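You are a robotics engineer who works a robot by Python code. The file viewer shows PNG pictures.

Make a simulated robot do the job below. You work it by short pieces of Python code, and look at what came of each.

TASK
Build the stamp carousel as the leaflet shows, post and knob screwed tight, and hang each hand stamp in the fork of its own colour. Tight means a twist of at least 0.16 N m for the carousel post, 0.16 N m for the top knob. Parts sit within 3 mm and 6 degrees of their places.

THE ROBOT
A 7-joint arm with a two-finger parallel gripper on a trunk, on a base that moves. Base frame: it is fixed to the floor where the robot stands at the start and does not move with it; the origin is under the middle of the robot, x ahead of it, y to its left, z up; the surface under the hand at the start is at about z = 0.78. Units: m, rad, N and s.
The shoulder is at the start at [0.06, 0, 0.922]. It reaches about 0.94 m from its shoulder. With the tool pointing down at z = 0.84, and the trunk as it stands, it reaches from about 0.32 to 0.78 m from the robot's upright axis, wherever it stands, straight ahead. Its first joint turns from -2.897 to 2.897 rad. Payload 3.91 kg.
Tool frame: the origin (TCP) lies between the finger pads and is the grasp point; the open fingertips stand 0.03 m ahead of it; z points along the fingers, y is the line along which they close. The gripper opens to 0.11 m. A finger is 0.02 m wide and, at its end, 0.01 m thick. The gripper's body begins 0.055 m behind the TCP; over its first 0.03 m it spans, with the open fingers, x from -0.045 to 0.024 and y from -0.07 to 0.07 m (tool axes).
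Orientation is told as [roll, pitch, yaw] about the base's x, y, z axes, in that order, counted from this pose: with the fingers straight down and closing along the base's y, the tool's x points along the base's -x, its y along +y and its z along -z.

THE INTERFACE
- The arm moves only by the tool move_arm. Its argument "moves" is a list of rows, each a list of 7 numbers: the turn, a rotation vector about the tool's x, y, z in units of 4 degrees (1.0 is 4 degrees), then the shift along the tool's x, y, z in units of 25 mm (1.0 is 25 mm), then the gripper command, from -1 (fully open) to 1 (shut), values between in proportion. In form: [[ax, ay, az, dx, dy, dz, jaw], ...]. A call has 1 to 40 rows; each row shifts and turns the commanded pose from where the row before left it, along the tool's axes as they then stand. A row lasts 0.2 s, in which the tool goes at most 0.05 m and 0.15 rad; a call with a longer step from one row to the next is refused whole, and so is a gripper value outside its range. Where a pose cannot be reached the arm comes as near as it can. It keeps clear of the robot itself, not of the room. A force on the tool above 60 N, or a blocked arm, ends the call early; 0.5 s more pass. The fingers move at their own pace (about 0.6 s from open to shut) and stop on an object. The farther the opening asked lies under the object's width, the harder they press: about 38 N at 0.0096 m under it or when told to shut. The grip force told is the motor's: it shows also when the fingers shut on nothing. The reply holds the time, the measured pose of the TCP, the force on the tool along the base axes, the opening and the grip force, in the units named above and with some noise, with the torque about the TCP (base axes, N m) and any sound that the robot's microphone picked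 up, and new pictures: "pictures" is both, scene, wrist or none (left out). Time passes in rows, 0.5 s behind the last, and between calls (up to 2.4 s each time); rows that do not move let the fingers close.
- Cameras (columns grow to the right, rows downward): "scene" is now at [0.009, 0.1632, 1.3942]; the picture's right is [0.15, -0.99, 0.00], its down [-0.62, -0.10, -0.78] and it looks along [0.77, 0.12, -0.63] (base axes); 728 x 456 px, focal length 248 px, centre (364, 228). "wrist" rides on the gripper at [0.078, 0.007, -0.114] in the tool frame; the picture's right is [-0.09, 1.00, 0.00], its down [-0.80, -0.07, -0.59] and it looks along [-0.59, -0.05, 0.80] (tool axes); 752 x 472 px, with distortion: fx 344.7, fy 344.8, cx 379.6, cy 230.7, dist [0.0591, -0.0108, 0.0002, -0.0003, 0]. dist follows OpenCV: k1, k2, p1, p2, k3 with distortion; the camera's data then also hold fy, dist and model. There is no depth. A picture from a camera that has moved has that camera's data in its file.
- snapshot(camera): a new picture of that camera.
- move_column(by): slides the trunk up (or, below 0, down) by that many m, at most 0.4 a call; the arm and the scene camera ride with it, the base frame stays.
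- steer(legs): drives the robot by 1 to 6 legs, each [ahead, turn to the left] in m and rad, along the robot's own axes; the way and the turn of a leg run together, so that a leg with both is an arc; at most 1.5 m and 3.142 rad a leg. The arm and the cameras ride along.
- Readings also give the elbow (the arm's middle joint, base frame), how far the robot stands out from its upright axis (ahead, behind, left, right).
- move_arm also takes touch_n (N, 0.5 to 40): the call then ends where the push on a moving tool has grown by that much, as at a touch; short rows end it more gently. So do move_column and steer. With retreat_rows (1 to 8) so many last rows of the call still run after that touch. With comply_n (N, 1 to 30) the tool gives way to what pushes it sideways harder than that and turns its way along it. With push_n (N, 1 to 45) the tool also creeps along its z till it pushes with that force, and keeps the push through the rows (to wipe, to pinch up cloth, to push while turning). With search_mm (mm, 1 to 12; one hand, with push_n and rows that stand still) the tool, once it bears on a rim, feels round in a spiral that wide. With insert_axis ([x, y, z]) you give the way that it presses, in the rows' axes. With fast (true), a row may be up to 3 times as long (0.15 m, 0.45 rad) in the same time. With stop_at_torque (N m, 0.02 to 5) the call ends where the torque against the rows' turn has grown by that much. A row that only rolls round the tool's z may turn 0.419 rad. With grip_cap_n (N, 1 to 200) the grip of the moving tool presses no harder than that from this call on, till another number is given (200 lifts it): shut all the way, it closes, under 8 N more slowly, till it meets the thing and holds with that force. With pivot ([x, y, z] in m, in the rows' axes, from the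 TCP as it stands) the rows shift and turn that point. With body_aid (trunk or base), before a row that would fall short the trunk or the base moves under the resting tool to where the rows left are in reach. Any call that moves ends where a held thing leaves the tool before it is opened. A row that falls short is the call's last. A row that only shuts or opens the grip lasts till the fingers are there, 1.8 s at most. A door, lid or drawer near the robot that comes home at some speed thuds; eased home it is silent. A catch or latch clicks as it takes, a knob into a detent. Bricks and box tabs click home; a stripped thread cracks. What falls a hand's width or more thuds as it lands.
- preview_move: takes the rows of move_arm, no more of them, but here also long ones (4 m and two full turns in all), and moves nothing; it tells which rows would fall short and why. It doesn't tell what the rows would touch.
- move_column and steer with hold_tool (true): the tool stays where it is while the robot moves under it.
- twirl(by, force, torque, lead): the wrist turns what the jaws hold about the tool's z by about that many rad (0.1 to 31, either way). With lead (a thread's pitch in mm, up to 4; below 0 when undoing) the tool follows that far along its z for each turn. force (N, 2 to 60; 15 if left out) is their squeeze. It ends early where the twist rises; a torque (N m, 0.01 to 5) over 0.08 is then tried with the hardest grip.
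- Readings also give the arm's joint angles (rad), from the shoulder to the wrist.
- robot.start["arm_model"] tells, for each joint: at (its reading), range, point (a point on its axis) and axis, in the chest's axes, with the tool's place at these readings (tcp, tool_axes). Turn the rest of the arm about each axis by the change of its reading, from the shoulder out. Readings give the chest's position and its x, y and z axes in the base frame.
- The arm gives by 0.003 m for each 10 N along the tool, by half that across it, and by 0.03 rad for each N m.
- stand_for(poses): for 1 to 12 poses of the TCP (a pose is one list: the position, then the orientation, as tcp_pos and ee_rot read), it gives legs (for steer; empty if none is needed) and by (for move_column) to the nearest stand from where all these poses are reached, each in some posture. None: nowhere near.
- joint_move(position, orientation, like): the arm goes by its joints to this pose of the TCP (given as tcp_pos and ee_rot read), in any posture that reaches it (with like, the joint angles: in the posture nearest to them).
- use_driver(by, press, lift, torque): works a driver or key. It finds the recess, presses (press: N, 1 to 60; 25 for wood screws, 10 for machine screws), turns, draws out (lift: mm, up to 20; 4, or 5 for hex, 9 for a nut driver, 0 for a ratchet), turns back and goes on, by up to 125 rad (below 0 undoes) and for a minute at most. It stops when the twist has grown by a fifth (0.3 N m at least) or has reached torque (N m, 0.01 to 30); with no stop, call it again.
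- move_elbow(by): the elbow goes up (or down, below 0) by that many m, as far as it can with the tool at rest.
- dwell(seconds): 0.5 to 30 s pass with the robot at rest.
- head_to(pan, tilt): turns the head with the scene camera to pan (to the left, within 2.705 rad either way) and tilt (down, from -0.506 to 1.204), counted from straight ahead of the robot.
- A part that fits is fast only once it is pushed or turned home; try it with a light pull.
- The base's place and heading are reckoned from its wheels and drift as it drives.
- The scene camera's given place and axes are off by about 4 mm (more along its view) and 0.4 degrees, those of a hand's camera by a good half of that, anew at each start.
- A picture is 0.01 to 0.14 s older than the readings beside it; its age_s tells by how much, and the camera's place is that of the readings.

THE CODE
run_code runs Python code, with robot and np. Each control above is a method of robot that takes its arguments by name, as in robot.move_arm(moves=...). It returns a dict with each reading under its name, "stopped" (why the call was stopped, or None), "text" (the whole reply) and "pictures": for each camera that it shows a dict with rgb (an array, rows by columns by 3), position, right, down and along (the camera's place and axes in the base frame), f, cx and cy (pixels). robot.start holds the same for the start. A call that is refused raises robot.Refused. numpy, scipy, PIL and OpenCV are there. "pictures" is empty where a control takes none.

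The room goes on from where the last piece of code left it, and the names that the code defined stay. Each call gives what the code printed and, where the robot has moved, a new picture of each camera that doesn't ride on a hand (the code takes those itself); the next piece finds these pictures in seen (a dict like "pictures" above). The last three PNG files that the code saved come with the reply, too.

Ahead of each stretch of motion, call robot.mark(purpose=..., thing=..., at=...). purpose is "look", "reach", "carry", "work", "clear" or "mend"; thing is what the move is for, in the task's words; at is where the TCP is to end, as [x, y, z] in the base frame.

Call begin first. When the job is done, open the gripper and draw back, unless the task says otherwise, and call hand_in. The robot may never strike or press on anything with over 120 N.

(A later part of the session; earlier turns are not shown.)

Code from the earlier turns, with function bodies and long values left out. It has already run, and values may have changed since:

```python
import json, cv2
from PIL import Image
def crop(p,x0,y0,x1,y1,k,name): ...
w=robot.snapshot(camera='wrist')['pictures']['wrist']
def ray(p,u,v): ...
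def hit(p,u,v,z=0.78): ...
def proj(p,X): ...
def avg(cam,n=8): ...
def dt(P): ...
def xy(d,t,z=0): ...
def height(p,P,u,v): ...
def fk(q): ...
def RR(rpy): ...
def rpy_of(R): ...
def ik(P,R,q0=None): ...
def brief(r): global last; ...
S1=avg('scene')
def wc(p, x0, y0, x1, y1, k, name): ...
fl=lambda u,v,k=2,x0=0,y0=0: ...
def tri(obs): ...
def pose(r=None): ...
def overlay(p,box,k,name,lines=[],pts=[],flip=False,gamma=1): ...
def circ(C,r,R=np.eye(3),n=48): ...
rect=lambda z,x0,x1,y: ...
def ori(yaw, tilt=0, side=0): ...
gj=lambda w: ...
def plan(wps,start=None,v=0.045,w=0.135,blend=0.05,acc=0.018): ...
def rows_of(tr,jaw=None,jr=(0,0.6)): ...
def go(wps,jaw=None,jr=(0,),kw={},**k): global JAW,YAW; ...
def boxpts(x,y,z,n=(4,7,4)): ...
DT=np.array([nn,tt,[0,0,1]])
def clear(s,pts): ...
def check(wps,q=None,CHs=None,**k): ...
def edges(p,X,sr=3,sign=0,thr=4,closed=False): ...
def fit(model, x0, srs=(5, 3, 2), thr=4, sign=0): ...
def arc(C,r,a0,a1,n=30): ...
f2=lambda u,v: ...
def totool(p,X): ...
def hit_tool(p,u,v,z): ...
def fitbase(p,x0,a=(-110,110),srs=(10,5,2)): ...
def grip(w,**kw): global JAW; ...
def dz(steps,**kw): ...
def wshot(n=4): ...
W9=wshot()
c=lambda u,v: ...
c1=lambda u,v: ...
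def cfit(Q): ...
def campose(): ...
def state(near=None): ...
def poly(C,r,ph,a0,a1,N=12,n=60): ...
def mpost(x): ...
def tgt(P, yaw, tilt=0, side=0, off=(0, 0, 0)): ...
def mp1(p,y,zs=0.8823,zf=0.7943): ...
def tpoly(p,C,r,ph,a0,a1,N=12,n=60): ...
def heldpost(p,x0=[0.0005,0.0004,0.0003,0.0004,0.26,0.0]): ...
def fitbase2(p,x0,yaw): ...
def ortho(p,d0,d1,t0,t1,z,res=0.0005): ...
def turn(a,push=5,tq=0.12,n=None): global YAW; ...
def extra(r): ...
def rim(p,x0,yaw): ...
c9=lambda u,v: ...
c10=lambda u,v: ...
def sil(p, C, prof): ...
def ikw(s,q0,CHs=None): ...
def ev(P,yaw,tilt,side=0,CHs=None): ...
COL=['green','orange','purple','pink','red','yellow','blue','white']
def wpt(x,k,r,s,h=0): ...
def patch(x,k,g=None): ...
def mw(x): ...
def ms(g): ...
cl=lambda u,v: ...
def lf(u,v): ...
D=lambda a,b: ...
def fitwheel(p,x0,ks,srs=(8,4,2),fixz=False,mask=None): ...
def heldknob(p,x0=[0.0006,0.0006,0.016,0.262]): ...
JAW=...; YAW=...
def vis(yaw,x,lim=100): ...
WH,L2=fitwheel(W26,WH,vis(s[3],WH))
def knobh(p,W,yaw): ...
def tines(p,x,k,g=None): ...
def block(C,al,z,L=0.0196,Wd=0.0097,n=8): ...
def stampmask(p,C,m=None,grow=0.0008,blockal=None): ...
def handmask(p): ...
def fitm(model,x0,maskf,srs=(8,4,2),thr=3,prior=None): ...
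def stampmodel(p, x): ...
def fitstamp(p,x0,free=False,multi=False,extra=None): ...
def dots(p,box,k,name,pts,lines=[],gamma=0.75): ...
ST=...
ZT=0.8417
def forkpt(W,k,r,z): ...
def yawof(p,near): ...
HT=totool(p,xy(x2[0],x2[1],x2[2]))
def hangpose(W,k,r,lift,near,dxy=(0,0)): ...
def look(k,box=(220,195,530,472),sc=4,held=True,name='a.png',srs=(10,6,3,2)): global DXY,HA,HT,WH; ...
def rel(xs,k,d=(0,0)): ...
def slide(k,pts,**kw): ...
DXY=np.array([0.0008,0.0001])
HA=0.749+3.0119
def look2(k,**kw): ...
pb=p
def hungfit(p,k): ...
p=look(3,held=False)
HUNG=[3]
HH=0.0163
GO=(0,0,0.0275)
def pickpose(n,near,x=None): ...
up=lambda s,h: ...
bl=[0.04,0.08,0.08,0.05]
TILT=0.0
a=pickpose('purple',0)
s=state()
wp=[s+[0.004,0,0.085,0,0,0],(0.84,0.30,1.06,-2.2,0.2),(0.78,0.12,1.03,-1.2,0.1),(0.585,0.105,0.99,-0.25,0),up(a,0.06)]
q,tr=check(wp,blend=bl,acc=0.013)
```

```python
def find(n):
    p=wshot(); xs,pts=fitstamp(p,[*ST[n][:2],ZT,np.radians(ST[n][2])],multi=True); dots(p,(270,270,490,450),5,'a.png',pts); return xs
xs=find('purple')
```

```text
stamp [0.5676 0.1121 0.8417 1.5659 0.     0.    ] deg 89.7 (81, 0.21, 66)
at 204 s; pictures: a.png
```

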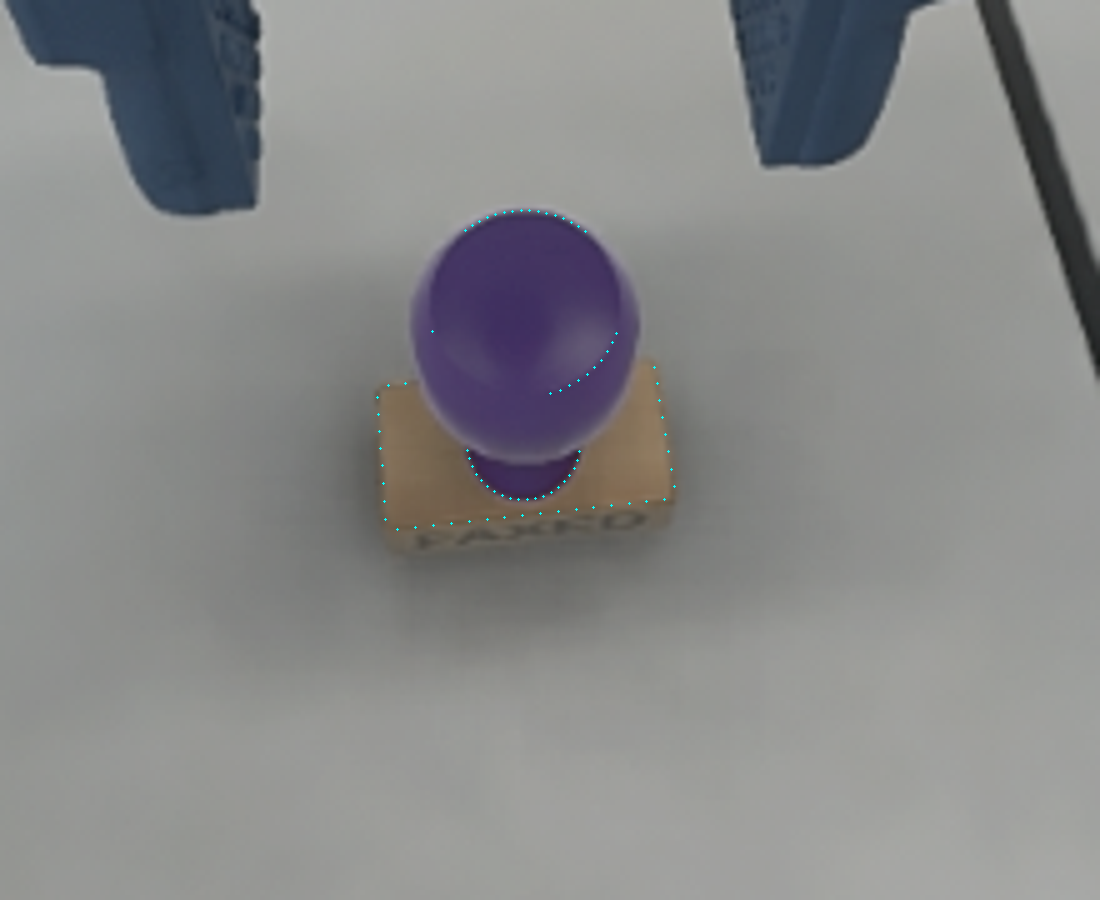

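```python
def take(n,xs):
    global HT,HA,DXY,JAW
    s=state(); a=pickpose(n,np.degrees(s[3]),xs)
    if TILT==0: a[2]-=0.0012
    go([up(a,0.03),a],acc=0.007,blend=0.015)
    p=wshot(); x2,pts=fitstamp(p,xs); e=totool(p,xy(x2[0],x2[1],0.832)); print('equator in tool',e)
    if abs(e[0])>0.004 or abs(e[1])>0.004 or np.linalg.norm(x2[:2]-xs[:2])>0.005:
        dots(p,(250,195,500,420),4,'a.png',pts); print('NOT CENTRED'); return False
    JAW=0; dy=e[1]-0.0005
    rows=([[0,0,0,0,dy/0.025,0,gj(0.036)]] if abs(dy)>0.0008 else [])+[[0,0,0,0,0,0,1]]
    r=brief(robot.move_arm(moves=rows,grip_cap_n=20))
    p=wshot(); x3,pts=fitstamp(p,x2,free=True); dots(p,(300,225,450,400),5,'a.png',pts)
    HT=totool(p,xy(*x3[:3])); HA=x3[3]-yawof(p,YAW); DXY=np.zeros(2); print('held',HT,np.degrees(HA)%180)
    return 0.024<r['width']<0.027
def hangpose(W,k,r,lift,near,dxy=(0,0)):
    psi=W[3]+k*np.pi/4+np.pi/2-HA; psi+=np.pi*np.round((near-psi)/np.pi)
    P=forkpt(W,k,r,W[2]+0.018+lift)-[dxy[0],dxy[1],0]
    return np.r_[P-DT@ori(psi,TILT)@HT,psi,TILT,0]
def carcheck(tr):
    # least gap between the carried stamp and the carousel (wheel with heads, knob) and the standing stamps
    out=[]
    for s in tr:
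        c=s[:3]+DT@ori(*s[3:])@HT; r=np.linalg.norm(c[:2]-WH[:2]); zb=c[2]-0.064
        out.append((round(r,3),round(zb,3)))
    print('radius, stamp bottom z:',[(float(a),float(b)) for a,b in out])
ok=take('purple',xs)
WH[:2]=[0.842,0.4115]; WH[2]=0.915
b=hangpose(WH,2,0.107,0.009,1.5); b0=hangpose(WH,2,0.128,0.009,1.5); s=state()
wp=[up(s,0.12),(0.80,0.17,1.05,0.6,0),(0.85,0.40,1.10,1.3,0),up(b0,0.13),b0,b]; bl=[0.06,0.1,0.08,0.04,0.012]
q,tr=check(wp,blend=bl,acc=0.011); carcheck(tr)
```

```text
t 205.2 tcp [ 0.578  -0.037   0.8573] rot [ 0.004 -0.003 -0.263] F [0.5, 0.2, 0.5] T [0.03, 0.0, 0.01] w 0.0456 ff 0.1 stop None
   q [0.848, 0.696, 0.017, 2.169, -0.024, 0.276, -0.789] base [0.325, 0.3327, -0.241] chest [0.3259, 0.3338, 1.1221]
   rows 6 state [ 0.5675  0.1118  0.8572 -0.0052  0.0057  0.0006] err [-0.0007  0.0001 -0.0011 -0.0003  0.0057  0.0006]
    ["joints allow a turn about the tool's z of: [4.887, -3.316]"]
stamp [0.5682 0.1121 0.8417 1.5519 0.     0.    ] deg 88.9 (92, 0.27, 81)
equator in tool [-0.0005  0.0003  0.0252]
t 206.4 tcp [ 0.5782 -0.0372  0.857 ] rot [ 0.002 -0.003 -0.263] F [-0.3, 0.2, 0.3] T [0.0, 0.0, -0.04] w 0.026 ff 18.2 stop None
   q [0.846, 0.698, 0.016, 2.168, -0.026, 0.276, -0.787] base [0.325, 0.3327, -0.241] chest [0.3259, 0.3338, 1.1221]
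stamp [ 0.5679  0.1124  0.8417  1.563  -0.0002  0.    ] deg 89.6 (82, 0.25, 62)
held [-0.      0.0008  0.0153] 89.85268236875072
n 23 min hand-leaflet, arm-leaflet, wall, -ikerr [ 0.0761  0.114   0.0814 -0.    ] at [ 7 22 16 14] q end [-0.03  0.76  0.23  1.57 -0.21  0.83 -1.17] q7 -1.2 -0.65
radius, stamp bottom z: [(0.406, 0.778), (0.406, 0.785), (0.406, 0.804), (0.406, 0.833), (0.4, 0.873), (0.377, 0.906), (0.344, 0.921), (0.313, 0.934), (0.284, 0.947), (0.253, 0.961), (0.217, 0.973), (0.177, 0.984), (0.134, 0.994), (0.091, 1.003), (0.048, 1.011), (0.005, 1.016), (0.041, 1.016), (0.085, 1.012), (0.123, 0.992), (0.128, 0.948), (0.128, 0.91), (0.127, 0.883), (0.112, 0.878), (0.107, 0.878)]
at 206 s; pictures: scene, a.png
```

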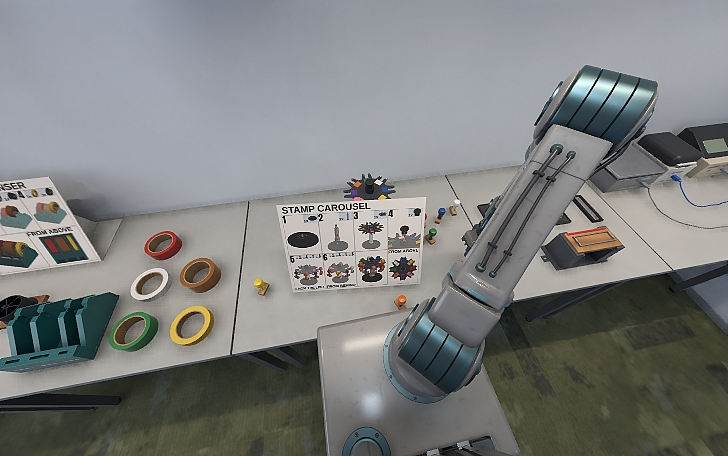

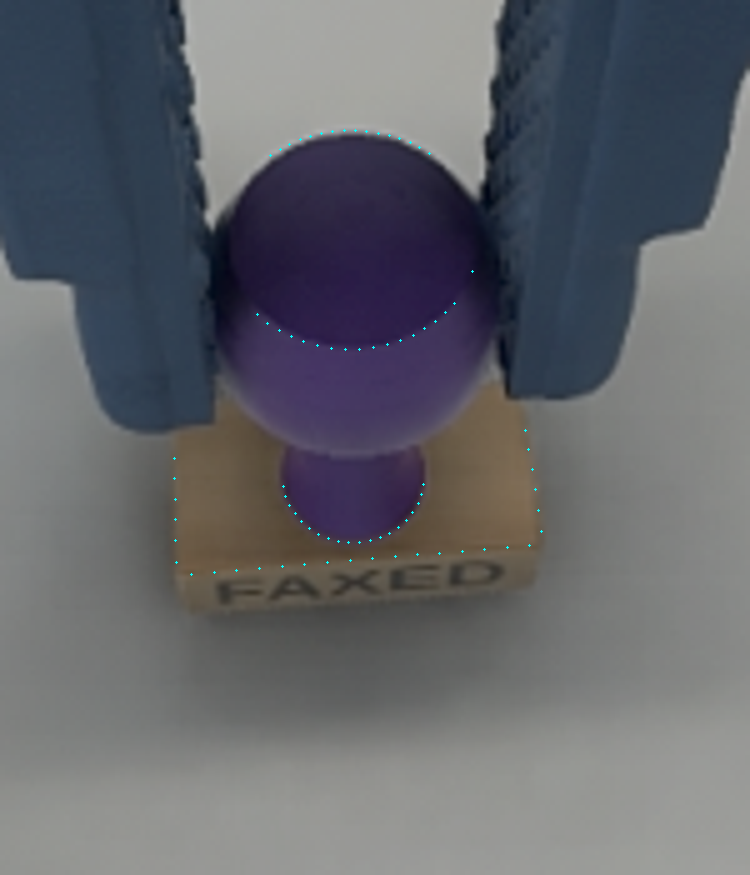

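```python
robot.mark(purpose='carry',thing='purple hand stamp',at=list(xy(*hangpose(WH,2,0.072,0,1.5)[:3])))
r=go(wp,blend=bl,acc=0.011)
```

```text
t 211.5 tcp [0.9523 0.286  0.956 ] rot [ 0.007 -0.006  1.268] F [-0.7, 0.2, -0.2] T [-0.03, -0.02, -0.05] w 0.026 ff 18.2 stop None
   q [0.084, 0.799, 0.396, 1.559, -0.365, 0.864, -1.065] base [0.325, 0.3327, -0.241] chest [0.3259, 0.3339, 1.1221]
   rows 23 state [0.848  0.5193 0.9546 1.526  0.0057 0.006 ] err [-0.      0.0011 -0.0027  0.0013  0.0057  0.006 ]
    ["joints allow a turn about the tool's z of: [5.061, -2.443]"]
at 211 s; pictures: scene
```

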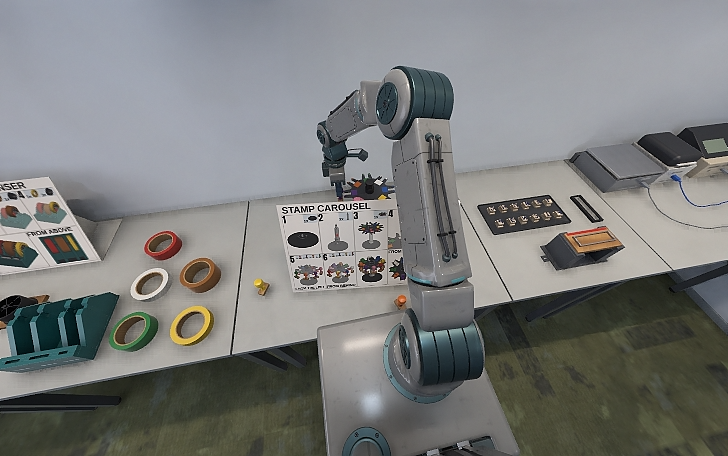

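```python
HT0,HA0=HT.copy(),HA
p=look(2); print(HT-HT0,np.degrees(HA-HA0))
```

```text
stamp [ 0.8472  0.5193  0.9393  3.0348 -0.0004  0.0001] deg 173.9 (50, 0.24, 41)
wheel [ 0.8412  0.4133  0.9143 -0.0477] -2.74 (124, 0.2, 121)
purple radius 0.1062 side -0.0007 head over plate 0.0069 block angle err -3.4
[ 0.0002 -0.0001 -0.    ] -3.406547046901695
at 211 s; pictures: a.png
```

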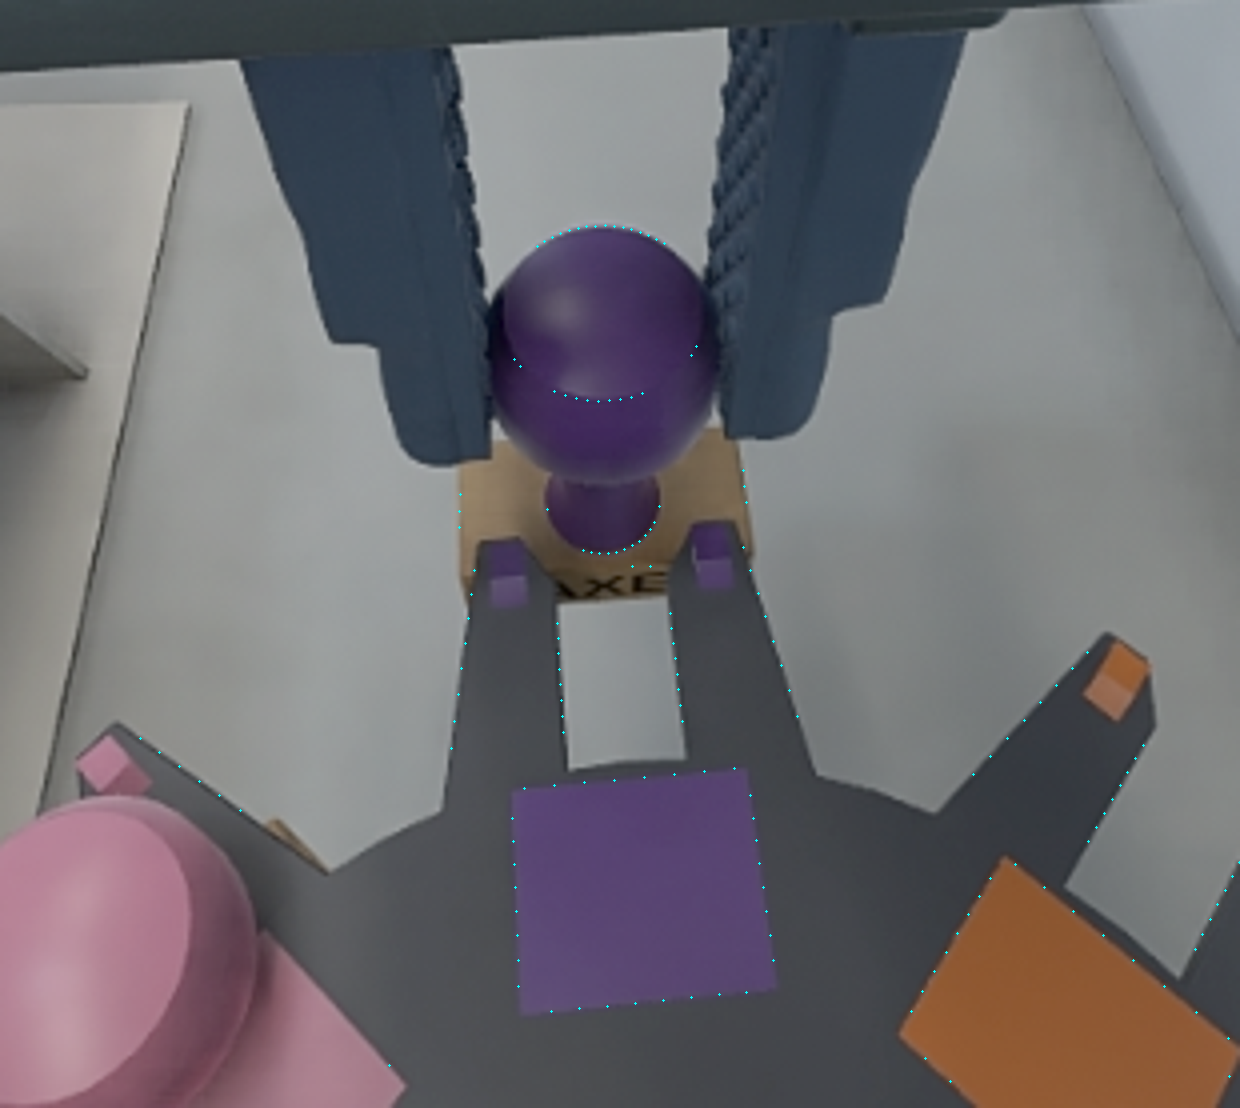

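```python
c=dt(p['T']+p['R']@HT); ya=yawof(p,YAW)
Image.fromarray(np.hstack([overlay(p,(325,290,420,355),8,None,L,flip=True,gamma=0.7) for L in ([],block(c,ya+HA0,c[2]-0.0495)+block(c,ya+HA0,c[2]-0.0615)[2:])])).save('a.png')
def blockangle(p,c,al):
    m=lambda x:[(p,X) for X in block([x[0],x[1]],x[2],c[2]-0.0495,0.02,0.01,n=20)[:2]]
    hm=stampmask(p,c,np.zeros((472,752),np.uint8)); out=[]
    for X in block(c,al,c[2]-0.0495,0.02,0.01,n=30):
        e,n,ok=edges(p,X,2.5,0,6); q=proj(p,X); out.append(np.where(ok,((e-q)*n).sum(1),np.nan).round(1))
    return out
for o in blockangle(p,c,ya+HA0): print(o)
```

```text
[ nan  nan  1.1 -1.6 -0.3 -0.3 -0.3 -0.3 -0.4 -0.4 -0.2 -0.2 -0.2 -0.2
 -0.2 -0.2 -0.3 -0.3 -0.4 -0.4 -0.4 -0.4 -0.4 -0.4 -0.3 -0.4 -0.4 -0.5
 -0.5 -0.5]
[ nan  nan -1.6 -1.2 -1.1 -1.2 -1.3 -1.3 -1.3 -1.4 -1.1 -1.1 -1.2 -1.3
 -1.4 -1.3 -1.2 -1.1 -1.2 -1.3 -1.3 -1.3 -1.2 -1.3 -1.3 -1.3 -1.4 -1.5
 -1.6 -1.6]
[ 0.2 -1.3  nan  nan  nan -0.6 -0.3 -0.3 -0.3 -0.4 -0.4 -0.4  0.3  nan
  nan  nan -1.5 -1.4  1.7  1.6  1.4  1.3  1.2  1.4  1.9  1.9  nan  nan
  1.7  1.7  2.   2.2  2.2  2.   1.9  1.7  nan  nan  nan  nan  2.   1.6
 -1.1 -1.2  nan  nan  nan  nan -0.4 -0.5 -0.5 -0.6 -0.6 -0.5 -0.3 -0.2
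  nan  nan  nan -1.5]
[ nan -1.5 -1.8  1.1  1.  -0.9 -0.6  0.9  1.5  nan  nan  nan  nan  nan
  nan  nan  nan  nan  nan  nan  nan  nan  nan  nan  nan  nan  nan  nan
  nan  nan  nan  nan  nan  nan  nan  nan  nan  nan  nan  nan  nan  nan
  nan  nan  nan  nan  nan  nan  1.4  0.8 -1.1 -1.5 -0.1 -0.1 -0.1  nan
  nan  nan  nan  nan]
at 211 s; pictures: a.png
```

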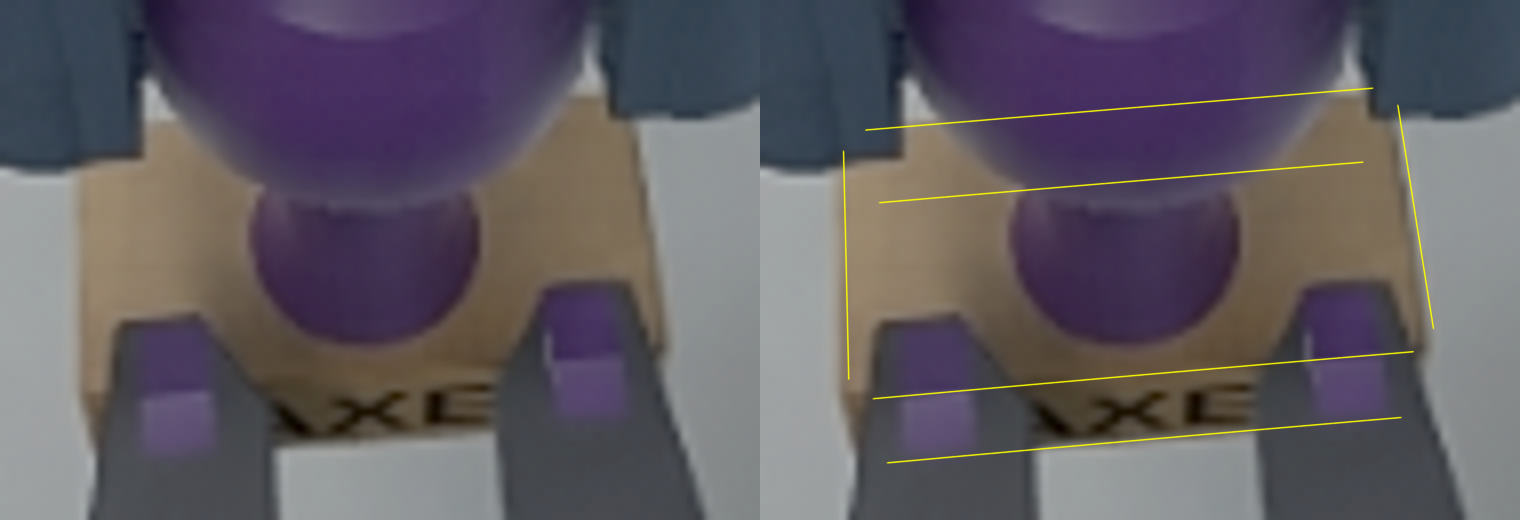

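```python
HA=HA0-np.radians(1.2); DXY=np.array([-0.0002,0])
def slide(k,pts,fixyaw=True,**kw):
    s=state(); c=s[:3]+DT@ori(*s[3:])@HT+np.r_[DXY,0]
    er=(s[3]+HA-WH[3]-k*np.pi/4)%np.pi-np.pi/2; o3=s[3:]-[er if fixyaw and abs(er)>0.012 else 0,0,0]
    wp=[np.r_[forkpt(WH,k,r,WH[2]+0.018+l)-np.r_[DXY,0]-DT@ori(*o3)@HT,o3] for r,l in pts]
    o=dict(v=0.006,acc=0.003,blend=0.004); o.update(kw)
    return go(wp,**o)
r=slide(2,[(0.098,0.007),(0.079,0.006),(0.0722,0.002)])
p=look2(2)
```

```text
t 213.4 tcp [0.9425 0.2538 0.9499] rot [ 0.007 -0.004  1.282] F [0.8, -0.2, -0.4] T [-0.05, 0.01, 0.01] w 0.026 ff 18.5 stop None
   q [0.148, 0.792, 0.396, 1.59, -0.372, 0.841, -1.131] base [0.325, 0.3327, -0.241] chest [0.326, 0.334, 1.1221]
   rows 8 state [0.8468 0.4873 0.9507 1.5414 0.004  0.0078] err [ 0.0012  0.0019  0.001  -0.0052 -0.0016  0.0019]
    ["joints allow a turn about the tool's z of: [5.061, -2.269]"]
wheel [ 0.8413  0.4147  0.9154 -0.0536] -3.07 (154, 0.14, 145)
purple radius 0.0727 side -0.0006 head over plate 0.0020 block angle err 0.0
at 213 s; pictures: scene, a.png
```

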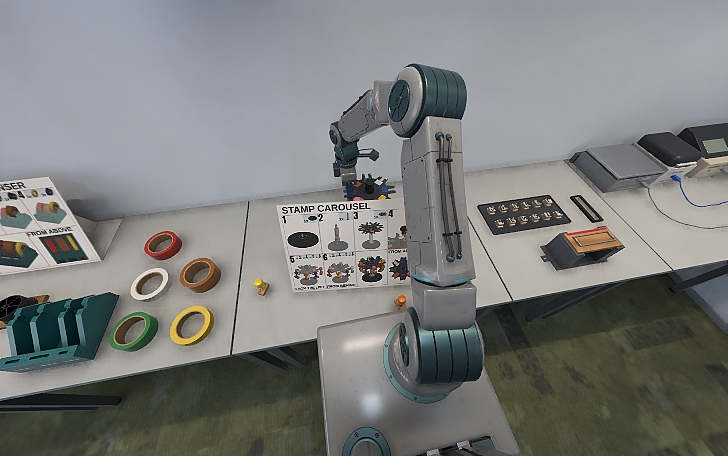

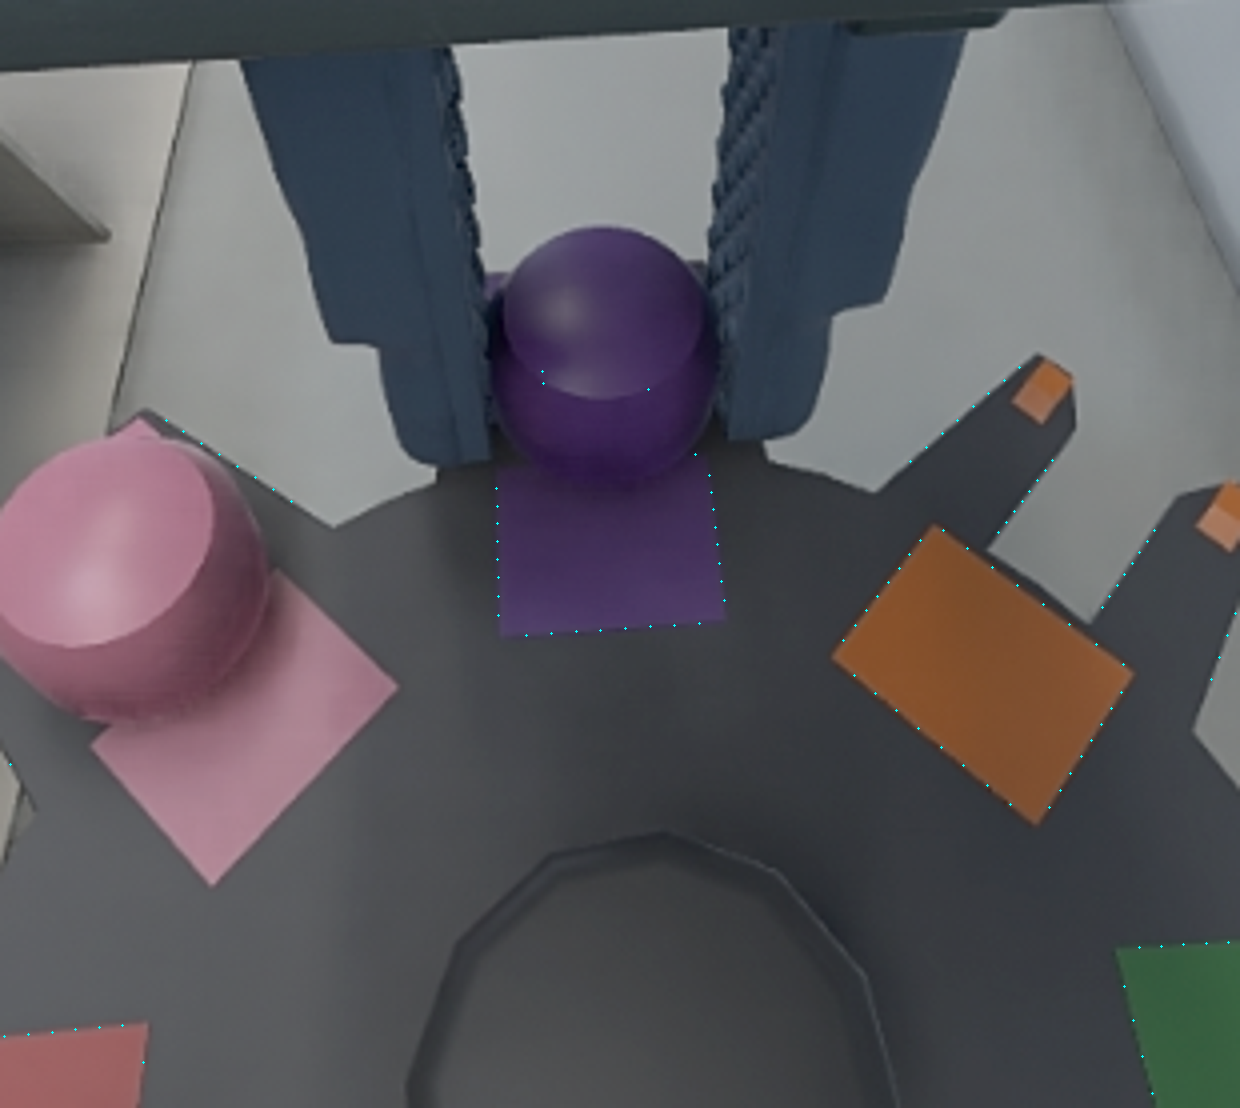

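```python
def hungfit(p,k,hh=None):
    hh=HH if hh is None else hh
    c=forkpt(WH,k,0.072,WH[2]+hh); cam=dt(p['position']); a0=np.degrees(np.arctan2(cam[1]-c[1],cam[0]-c[0]))
    m=lambda x:[(p,arc([*x[:2],c[2]],x[2],a0-70,a0+70,24)),(p,arc([*x[:2],c[2]],x[2],a0+130,a0+230,24))]
    x,e=fit(m,[*c[:2],0.011],srs=(6,4,2),thr=2); a=WH[3]+k*np.pi/4; d=x[:2]-WH[:2]
    print(COL[k],'hangs at radius %.4f side %.4f (top r %.4f)'%(d@[np.cos(a),np.sin(a)],d@[-np.sin(a),np.cos(a)],x[2]),e); return np.r_[x[:2],c[2]]
hungfit(p,3)
def setdown(k,lift=-0.0006):
    global JAW
    r=slide(k,[(0.0719,lift)],fixyaw=False,acc=0.002)
    pb=look2(k)
    robot.mark(purpose='clear',thing=COL[k]+' hand stamp',at=list(xy(*(state()[:3]+[0,0,0.06]))))
    r=grip(0.036)
    HUNG.append(k); return pb
pb=setdown(2)
```

```text
pink hangs at radius 0.0728 side -0.0011 (top r 0.0109) (47, 0.1)
t 214.3 tcp [0.9422 0.2529 0.9478] rot [ 0.007 -0.006  1.283] F [1.3, 1.4, -0.5] T [0.03, 0.01, -0.01] w 0.026 ff 18.6 stop None
   q [0.15, 0.794, 0.396, 1.595, -0.372, 0.834, -1.131] base [0.325, 0.3327, -0.241] chest [0.3261, 0.3341, 1.1221]
   rows 3 state [0.8466 0.4859 0.9493 1.5431 0.0064 0.0067] err [ 0.0005 -0.0007  0.0012  0.0017  0.0023 -0.0012]
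    ["joints allow a turn about the tool's z of: [5.061, -2.269]"]
wheel [ 0.8419  0.4135  0.9154 -0.0446] -2.55 (152, 0.24, 130)
purple radius 0.0725 side -0.0005 head over plate 0.0006 block angle err -0.4
t 215.3 tcp [0.9423 0.2527 0.948 ] rot [ 0.009 -0.001  1.289] F [1.1, -0.1, 0.3] T [0.02, 0.01, 0.02] w 0.036 ff 0.0 stop None
   q [0.148, 0.794, 0.394, 1.597, -0.375, 0.834, -1.134] base [0.325, 0.3327, -0.241] chest [0.326, 0.334, 1.1221]
at 215 s; pictures: scene, a.png
```

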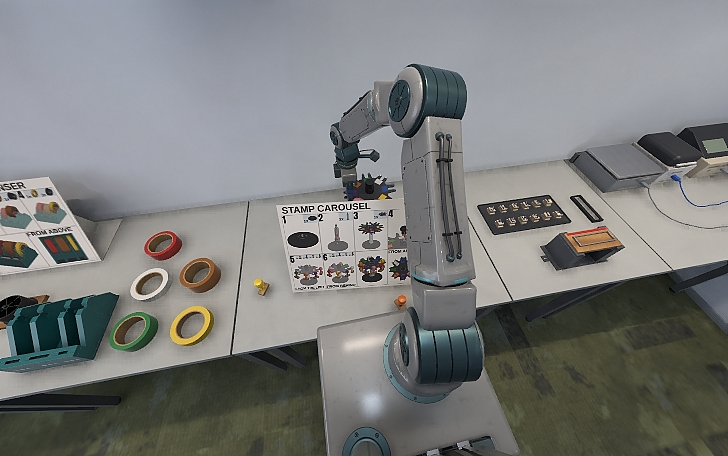

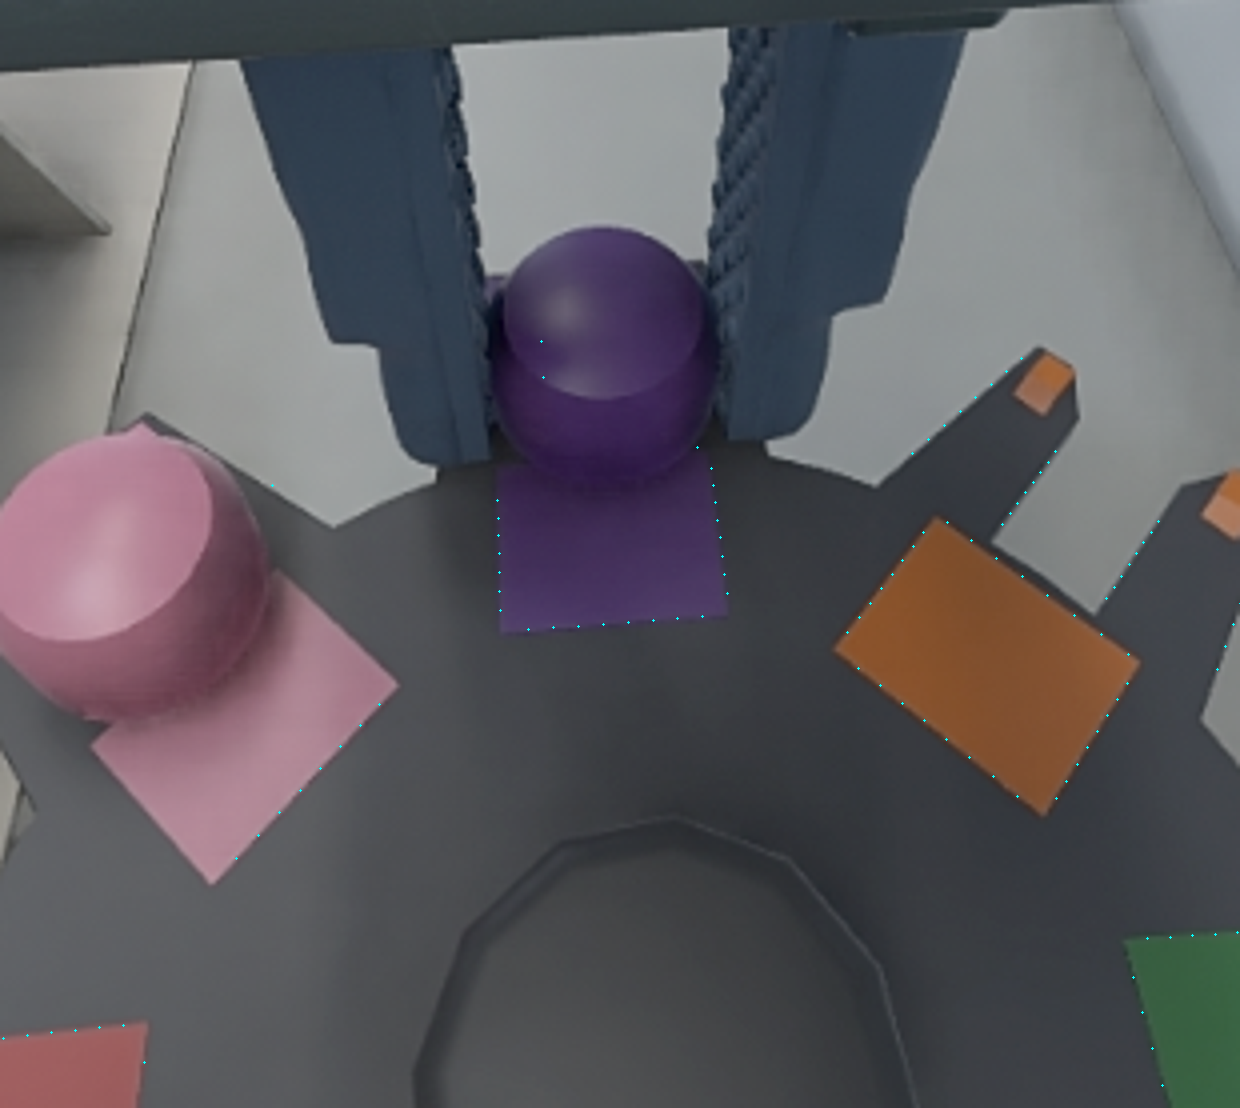

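```python
def after(k):
    p=look(k,held=False); hungfit(p,k)
    Image.fromarray(np.hstack([overlay(q,(290,235,450,385),4.5,None,flip=True,gamma=0.7) for q in (pb,p)])).save('a.png'); return p
p=after(2)
CH=np.array(last['chest position']); CA=np.array(last['chest axes']); print(dt(CH),dt(CH+0.06*CA[0]))
print([dt(hit(W9,*f2(*v),0.792)) for v in [(62,569),(57,640),(0,598)]])
Image.fromarray(np.hstack([ortho(q,0.41,0.53,0.32,0.44,0.792,0.0003) for q in (W9,w,S1)])).save('b.png')
```

```text
wheel [ 0.8413  0.4135  0.915  -0.0339] -1.94 (124, 0.36, 78)
purple hangs at radius 0.0724 side -0.0005 (top r 0.0105) (48, 0.11)
[0.2302 0.406  1.1221] [0.2902 0.407  1.1221]
[array([0.484 , 0.3836, 0.792 ]), array([0.4603, 0.374 , 0.792 ]), array([0.4766, 0.4013, 0.792 ])]
at 215 s; pictures: a.png, b.png
```

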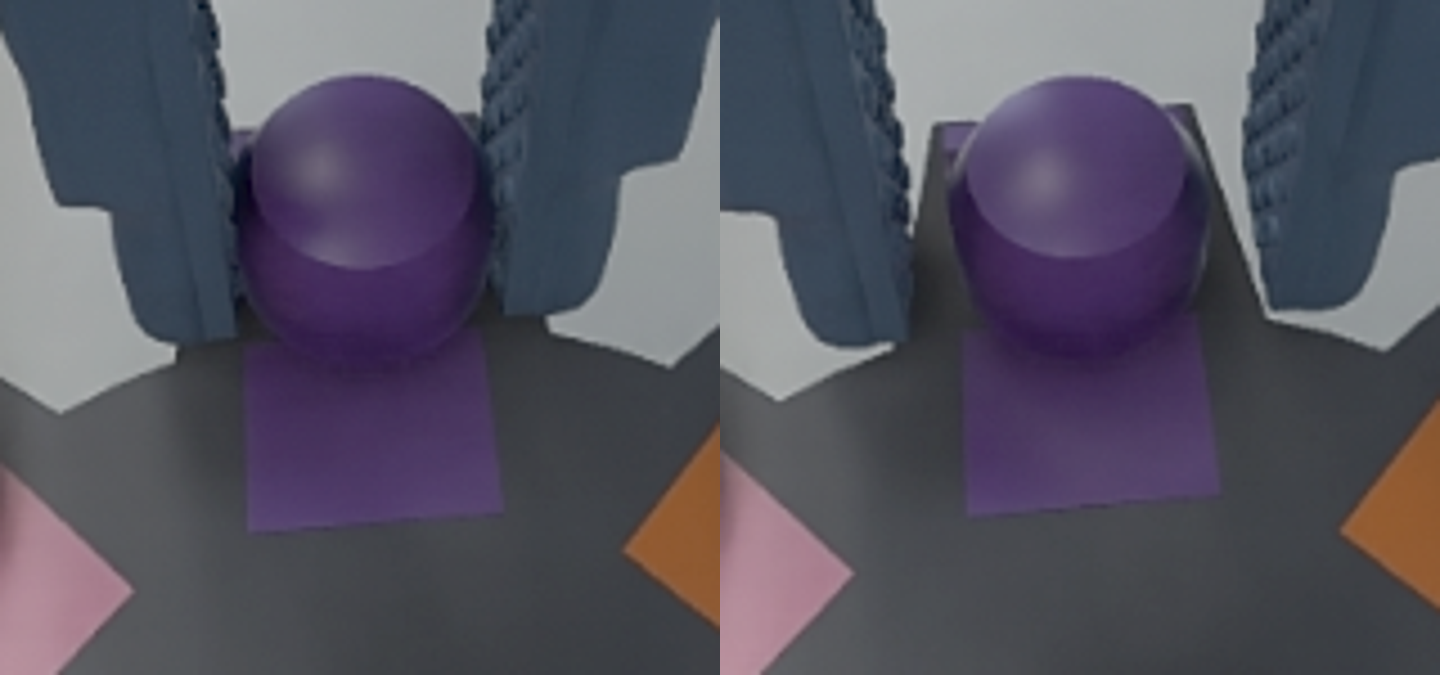

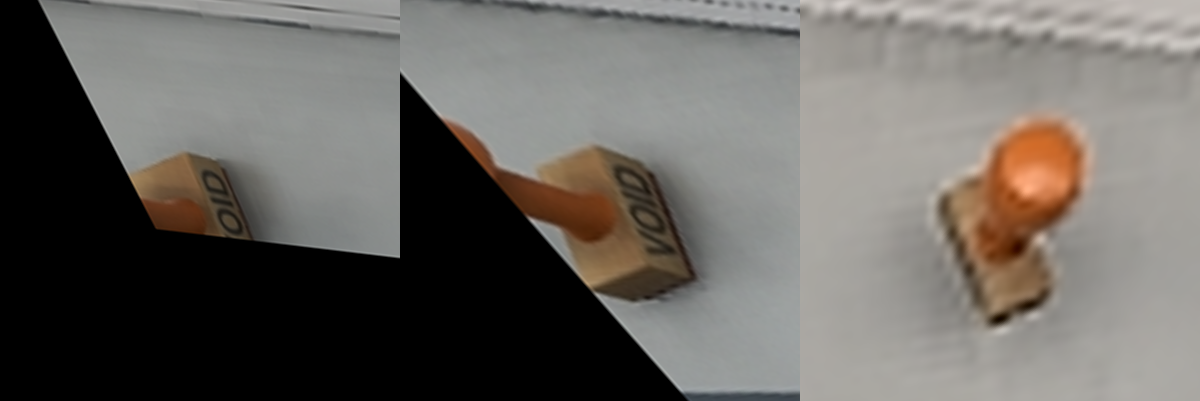

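```python
def wpt(x,k,r,s,h=0):
    a=x[3]+k*np.pi/4; r=np.atleast_1d(r)*np.ones_like(np.atleast_1d(s),float); s=np.atleast_1d(s)*np.ones_like(r)
    P=np.c_[r*np.cos(a)-s*np.sin(a),r*np.sin(a)+s*np.cos(a),np.full(len(r),float(h))]
    if len(x)>4:
        u,v=x[4],x[5]; P=np.c_[P[:,0]*(1-u*u/2)-u*P[:,2],P[:,1]*(1-v*v/2)-v*P[:,2],P[:,2]+u*P[:,0]+v*P[:,1]]
    return (P+np.array(x[:3]))@DT
def forkpt(W,k,r,z): return dt(wpt(W,k,r,0,z-W[2])[0])
WH=np.r_[WH[:4],0,0]
def wheelfit(p,hm,srs=(10,6,3,2),starts=None):
    def m(x): return [(p,X,0) for j in ks for X in patch(x,j)+tines(p,x,j)+[wpt(x,j,0.0644,np.linspace(-0.011,0.011,8))]]
    ks=[j for j in range(8) if ((wpt(WH,j,0.07,0)[0]-p['position'])@p['along'])>0.05 and -80<proj(p,wpt(WH,j,0.05,0))[0,1]<330]
    def mk(x):
        om=hm.copy()
        for j in HUNG: stampmask(p,forkpt(x,j,0.0725,x[2]+HH),om,0.0015)
        X=np.concatenate([arc([x[0],x[1],x[2]+h],0.018,0,360,24) for h in (0,0.049)])
        if ((X-p['position'])@p['along']).min()>0.02: cv2.fillConvexPoly(om,cv2.convexHull(np.clip(proj(p,X),-3000,3000).round().astype(np.int32)),1)
        return [om]
    res=[fitm(m,WH+d,mk,srs=srs,prior=[0.003,0.003,0.002,0.05,0.03,0.03]) for d in (starts or [np.zeros(6)])]
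    return max(res,key=lambda r:r[1][2])
def inwheel(P,k):
    o=forkpt(WH,k,0,WH[2]); A=np.array([dt(wpt(WH,k,*v)[0])-o for v in ((1,0,0),(0,1,0),(0,0,1))]); return np.linalg.solve(A.T,np.array(P)-o)
def rel(xs,k,d=(0,0)):
    a=WH[3]+k*np.pi/4; e=inwheel([xs[0]+d[0],xs[1]+d[1],xs[2]-0.018],k)
    print(COL[k],'radius %.4f side %.4f head over plate %.4f block angle err %.1f'%(*e,(np.degrees(xs[3]-a))%180-90))
def look(k,box=(220,195,530,472),sc=4,held=True,name='a.png',srs=(10,6,3,2),rigid=False,starts=None):
    global WH,HT,HA,DXY
    p=wshot(); hm=handmask(p); pts=np.zeros((0,3))
    if held or rigid:
        c=dt(p['T']+p['R']@HT); ya=yawof(p,YAW); stampmask(p,c,hm,0.001)
    W,e,pw=wheelfit(p,hm,srs,starts); print('wheel',W,np.degrees(W[3]).round(2),e); WH=W
    if held:
        wm=np.zeros_like(hm)
        for sg in (1,-1):
            X=np.concatenate([wpt(WH,k,[0.06,0.086,0.093,0.093,0.06],sg*np.array([0.0055,0.0055,0.009,0.0162,0.021]),h) for h in (0.001,-0.006)]); cv2.fillConvexPoly(wm,cv2.convexHull(proj(p,X).round().astype(np.int32)),1)
        xs,pts=fitstamp(p,[*c,ya+HA],free=True,extra=wm)
        H2=totool(p,xy(*xs[:3])); print('slip',H2-HT,np.degrees(xs[3]-ya-HA).round(1)); HT=H2; xs[3]=ya+HA; DXY=xs[4:6]*0.5; rel(xs,k,DXY)
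    if rigid: rel(np.r_[c,ya+HA],k,DXY)
    dots(p,box,sc,name,np.r_[pts,pw])
    return p
def look2(k,**kw): return look(k,held=False,rigid=True,**kw)
def hungfit(p,k,hh=None):
    hh=HH if hh is None else hh
    c=forkpt(WH,k,0.072,WH[2]+hh); cam=dt(p['position']); a0=np.arctan2(cam[1]-c[1],cam[0]-c[0])-WH[3]-k*np.pi/4
    def m(x):
        return [(p,wpt(WH,k,x[0]+x[2]*np.cos(a),x[1]+x[2]*np.sin(a),hh)) for a in (a0+np.linspace(-1.2,1.2,24),a0+np.pi+np.linspace(-0.9,0.9,24))]
    x,e=fit(m,[0.072,0,0.011],srs=(6,4,2),thr=2)
    print(COL[k],'hangs at radius %.4f side %.4f (top r %.4f)'%tuple(x),e); return x
p=look(2,held=False); hungfit(p,2); hungfit(p,3)
```

```text
wheel [ 0.841   0.4135  0.9162 -0.035   0.0087 -0.0473] -2.0 (184, 0.1, 177)
purple hangs at radius 0.0732 side -0.0008 (top r 0.0109) (48, 0.1)
pink hangs at radius 0.0728 side -0.0011 (top r 0.0109) (48, 0.08)
at 215 s; pictures: a.png
```

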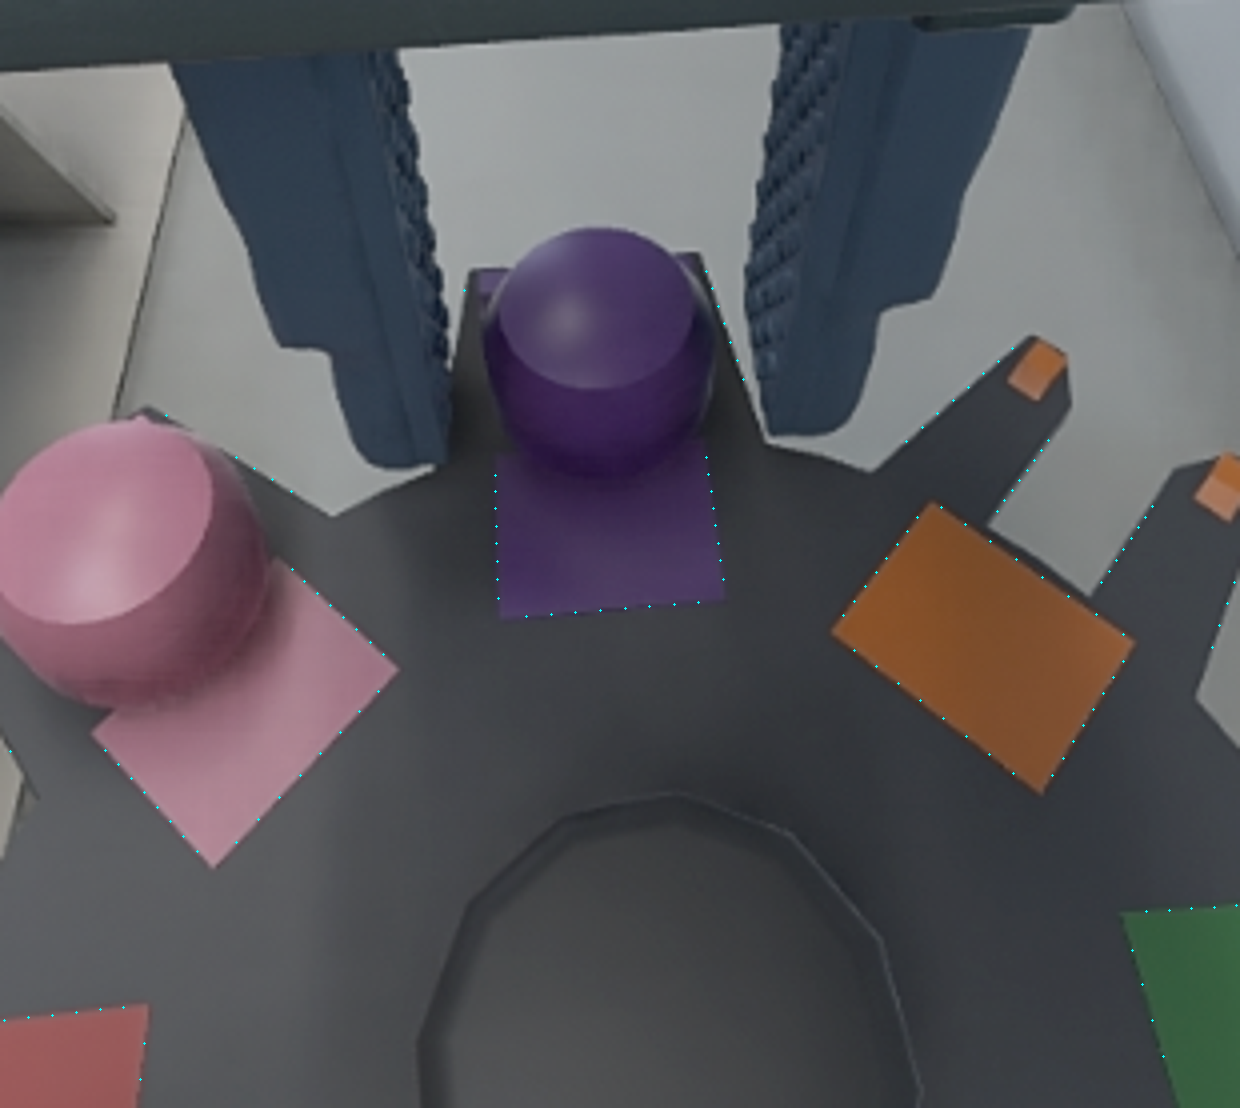

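```python
ST['orange']=[0.4617,0.3854,22]
for back in (0.11,0.14):
    CHs=(CH-back*CA[0],CA)
    for tl in (0,12):
        TILT=np.radians(tl); a=pickpose('orange',110); print(back,tl)
        st=np.array([0.70-back,0.44,1.15,1.7,TILT,0])
        q0,e,_=ikw(st,[0,0.2,0.3,1.9,0,1.0,-1.4],CHs)
        q,tr=check([up(a,0.2),a],start=st,q=q0,CHs=CHs)
```

```text
0.11 0
n 11 min hand-leaflet, arm-leaflet, wall, -ikerr [ 0.0559  0.1168  0.3452 -0.0003] at [11 11  0 11] q end [ 0.1   0.6   0.02  2.54 -1.64  0.01 -0.38] q7 -1.99 -0.38
0.11 12
n 11 min hand-leaflet, arm-leaflet, wall, -ikerr [ 0.0552  0.1026  0.3422 -0.    ] at [11 11  0  5] q end [ 0.59  0.67  0.4   2.47 -0.43  0.18 -1.77] q7 -2.26 -1.77
0.14 0
n 10 min hand-leaflet, arm-leaflet, wall, -ikerr [ 0.0559  0.1168  0.3752 -0.    ] at [10 10  0  7] q end [ 0.25  0.62  0.19  2.46 -1.01  0.13 -1.03] q7 -1.92 -1.03
0.14 12
n 10 min hand-leaflet, arm-leaflet, wall, -ikerr [ 0.0552  0.1026  0.3722 -0.    ] at [10 10  0  9] q end [ 0.58  0.69  0.41  2.38 -0.36  0.24 -1.82] q7 -2.2 -1.76
at 215 s; pictures: none, as the robot has not moved
```

```python
TILT=np.radians(12); a=pickpose('orange',110); s=state()
wp=[up(s,0.17),(0.70,0.44,1.17,1.75,TILT)]
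q,tr=check(wp,blend=[0.08],acc=0.013)
robot.mark(purpose='reach',thing='orange hand stamp',at=list(xy(*a[:3])))
r=go(wp,jaw=0.046,jr=(0.35,),blend=[0.08],acc=0.013)
r=brief(robot.steer(legs=[[-0.14,0]]))
s=state(); print(s)
wp=[up(a,0.22),up(a,0.06)]
q,tr=check(wp+[a],blend=[0.08,0.01],acc=0.013); print(robot.preview_move(moves=rows_of(tr))['text'])
```

```text
n 11 min hand-leaflet, arm-leaflet, wall, -ikerr [ 0.0765  0.1148  0.0906 -0.    ] at [8 0 0 5] q end [ 0.41  0.14  0.41  1.9   0.16  1.15 -1.81] q7 -1.81 -1.24
t 217.9 tcp [0.7885 0.2472 1.1694] rot [-0.001 -0.205  1.49 ] F [-0.4, 0.3, -0.8] T [-0.01, 0.02, -0.02] w 0.0458 ff 0.1 stop None
   q [0.614, 0.162, 0.646, 1.904, 0.117, 1.138, -1.756] base [0.325, 0.3327, -0.241] chest [0.3261, 0.3338, 1.1226]
   rows 11 state [ 0.6985  0.4411  1.17    1.748   0.2063 -0.0012] err [-0.0015  0.0011  0.     -0.002  -0.0031 -0.0012]
    ["joints allow a turn about the tool's z of: [4.887, -2.443]"]
t 219.4 tcp [0.6513 0.2805 1.1701] rot [ 0.    -0.204  1.489] F [0.0, -0.4, 0.2] T [0.01, 0.01, 0.01] w 0.0458 ff 0.1 stop None
   q [0.614, 0.164, 0.646, 1.902, 0.115, 1.14, -1.756] base [0.1837, 0.3664, -0.243] chest [0.1874, 0.3676, 1.1241]
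[ 0.5563  0.4371  1.1701  1.7471  0.2063 -0.0011]
n 12 min hand-leaflet, arm-leaflet, wall, -ikerr [ 0.0552  0.1026  0.3742 -0.    ] at [12 12  0  2] q end [ 0.57  0.7   0.41  2.37 -0.37  0.24 -1.81] q7 -2.19 -1.8
every row is in reach
at 219 s; pictures: scene
```

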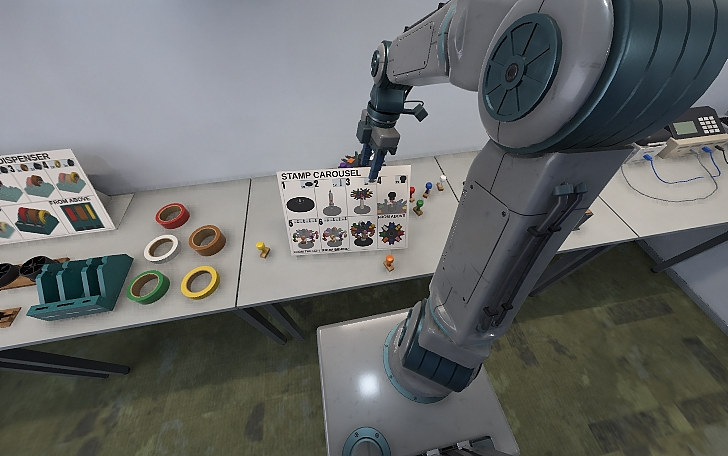

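```python
r=go(wp,blend=[0.08],acc=0.012)
```

```text
t 222.1 tcp [0.5476 0.2482 0.9204] rot [ 0.002 -0.213  1.692] F [0.2, -0.3, -0.3] T [0.03, 0.01, 0.0] w 0.0458 ff 0.1 stop None
   q [0.597, 0.51, 0.44, 2.384, -0.075, 0.405, -2.059] base [0.1836, 0.3664, -0.241] chest [0.1877, 0.3675, 1.1241]
   rows 11 state [ 0.4664  0.3792  0.9204  1.9502  0.2131 -0.0024] err [ 0.0024 -0.0016  0.0014 -0.0046  0.0036 -0.0024]
    ["joints allow a turn about the tool's z of: [6.283, -1.92]"]
at 222 s; pictures: scene
```

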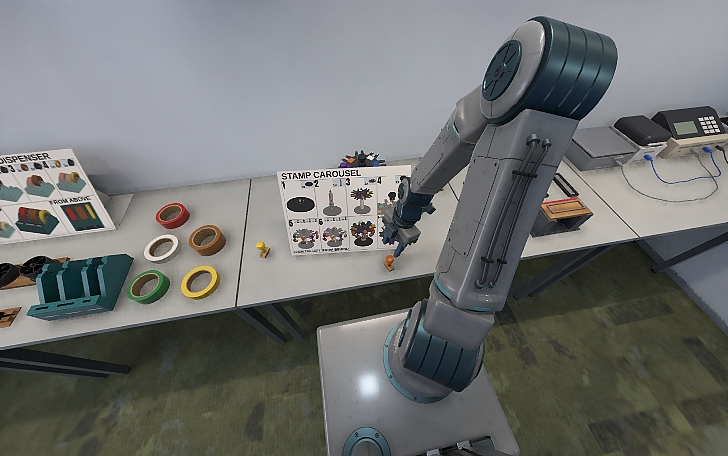

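```python
xs=find('orange'); p=wshot(); wc(p,0,100,752,472,2,'b.png')
```

```text
stamp [0.4557 0.3879 0.8417 0.4049 0.     0.    ] deg 23.2 (97, 0.45, 59)
at 222 s; pictures: a.png, b.png
```

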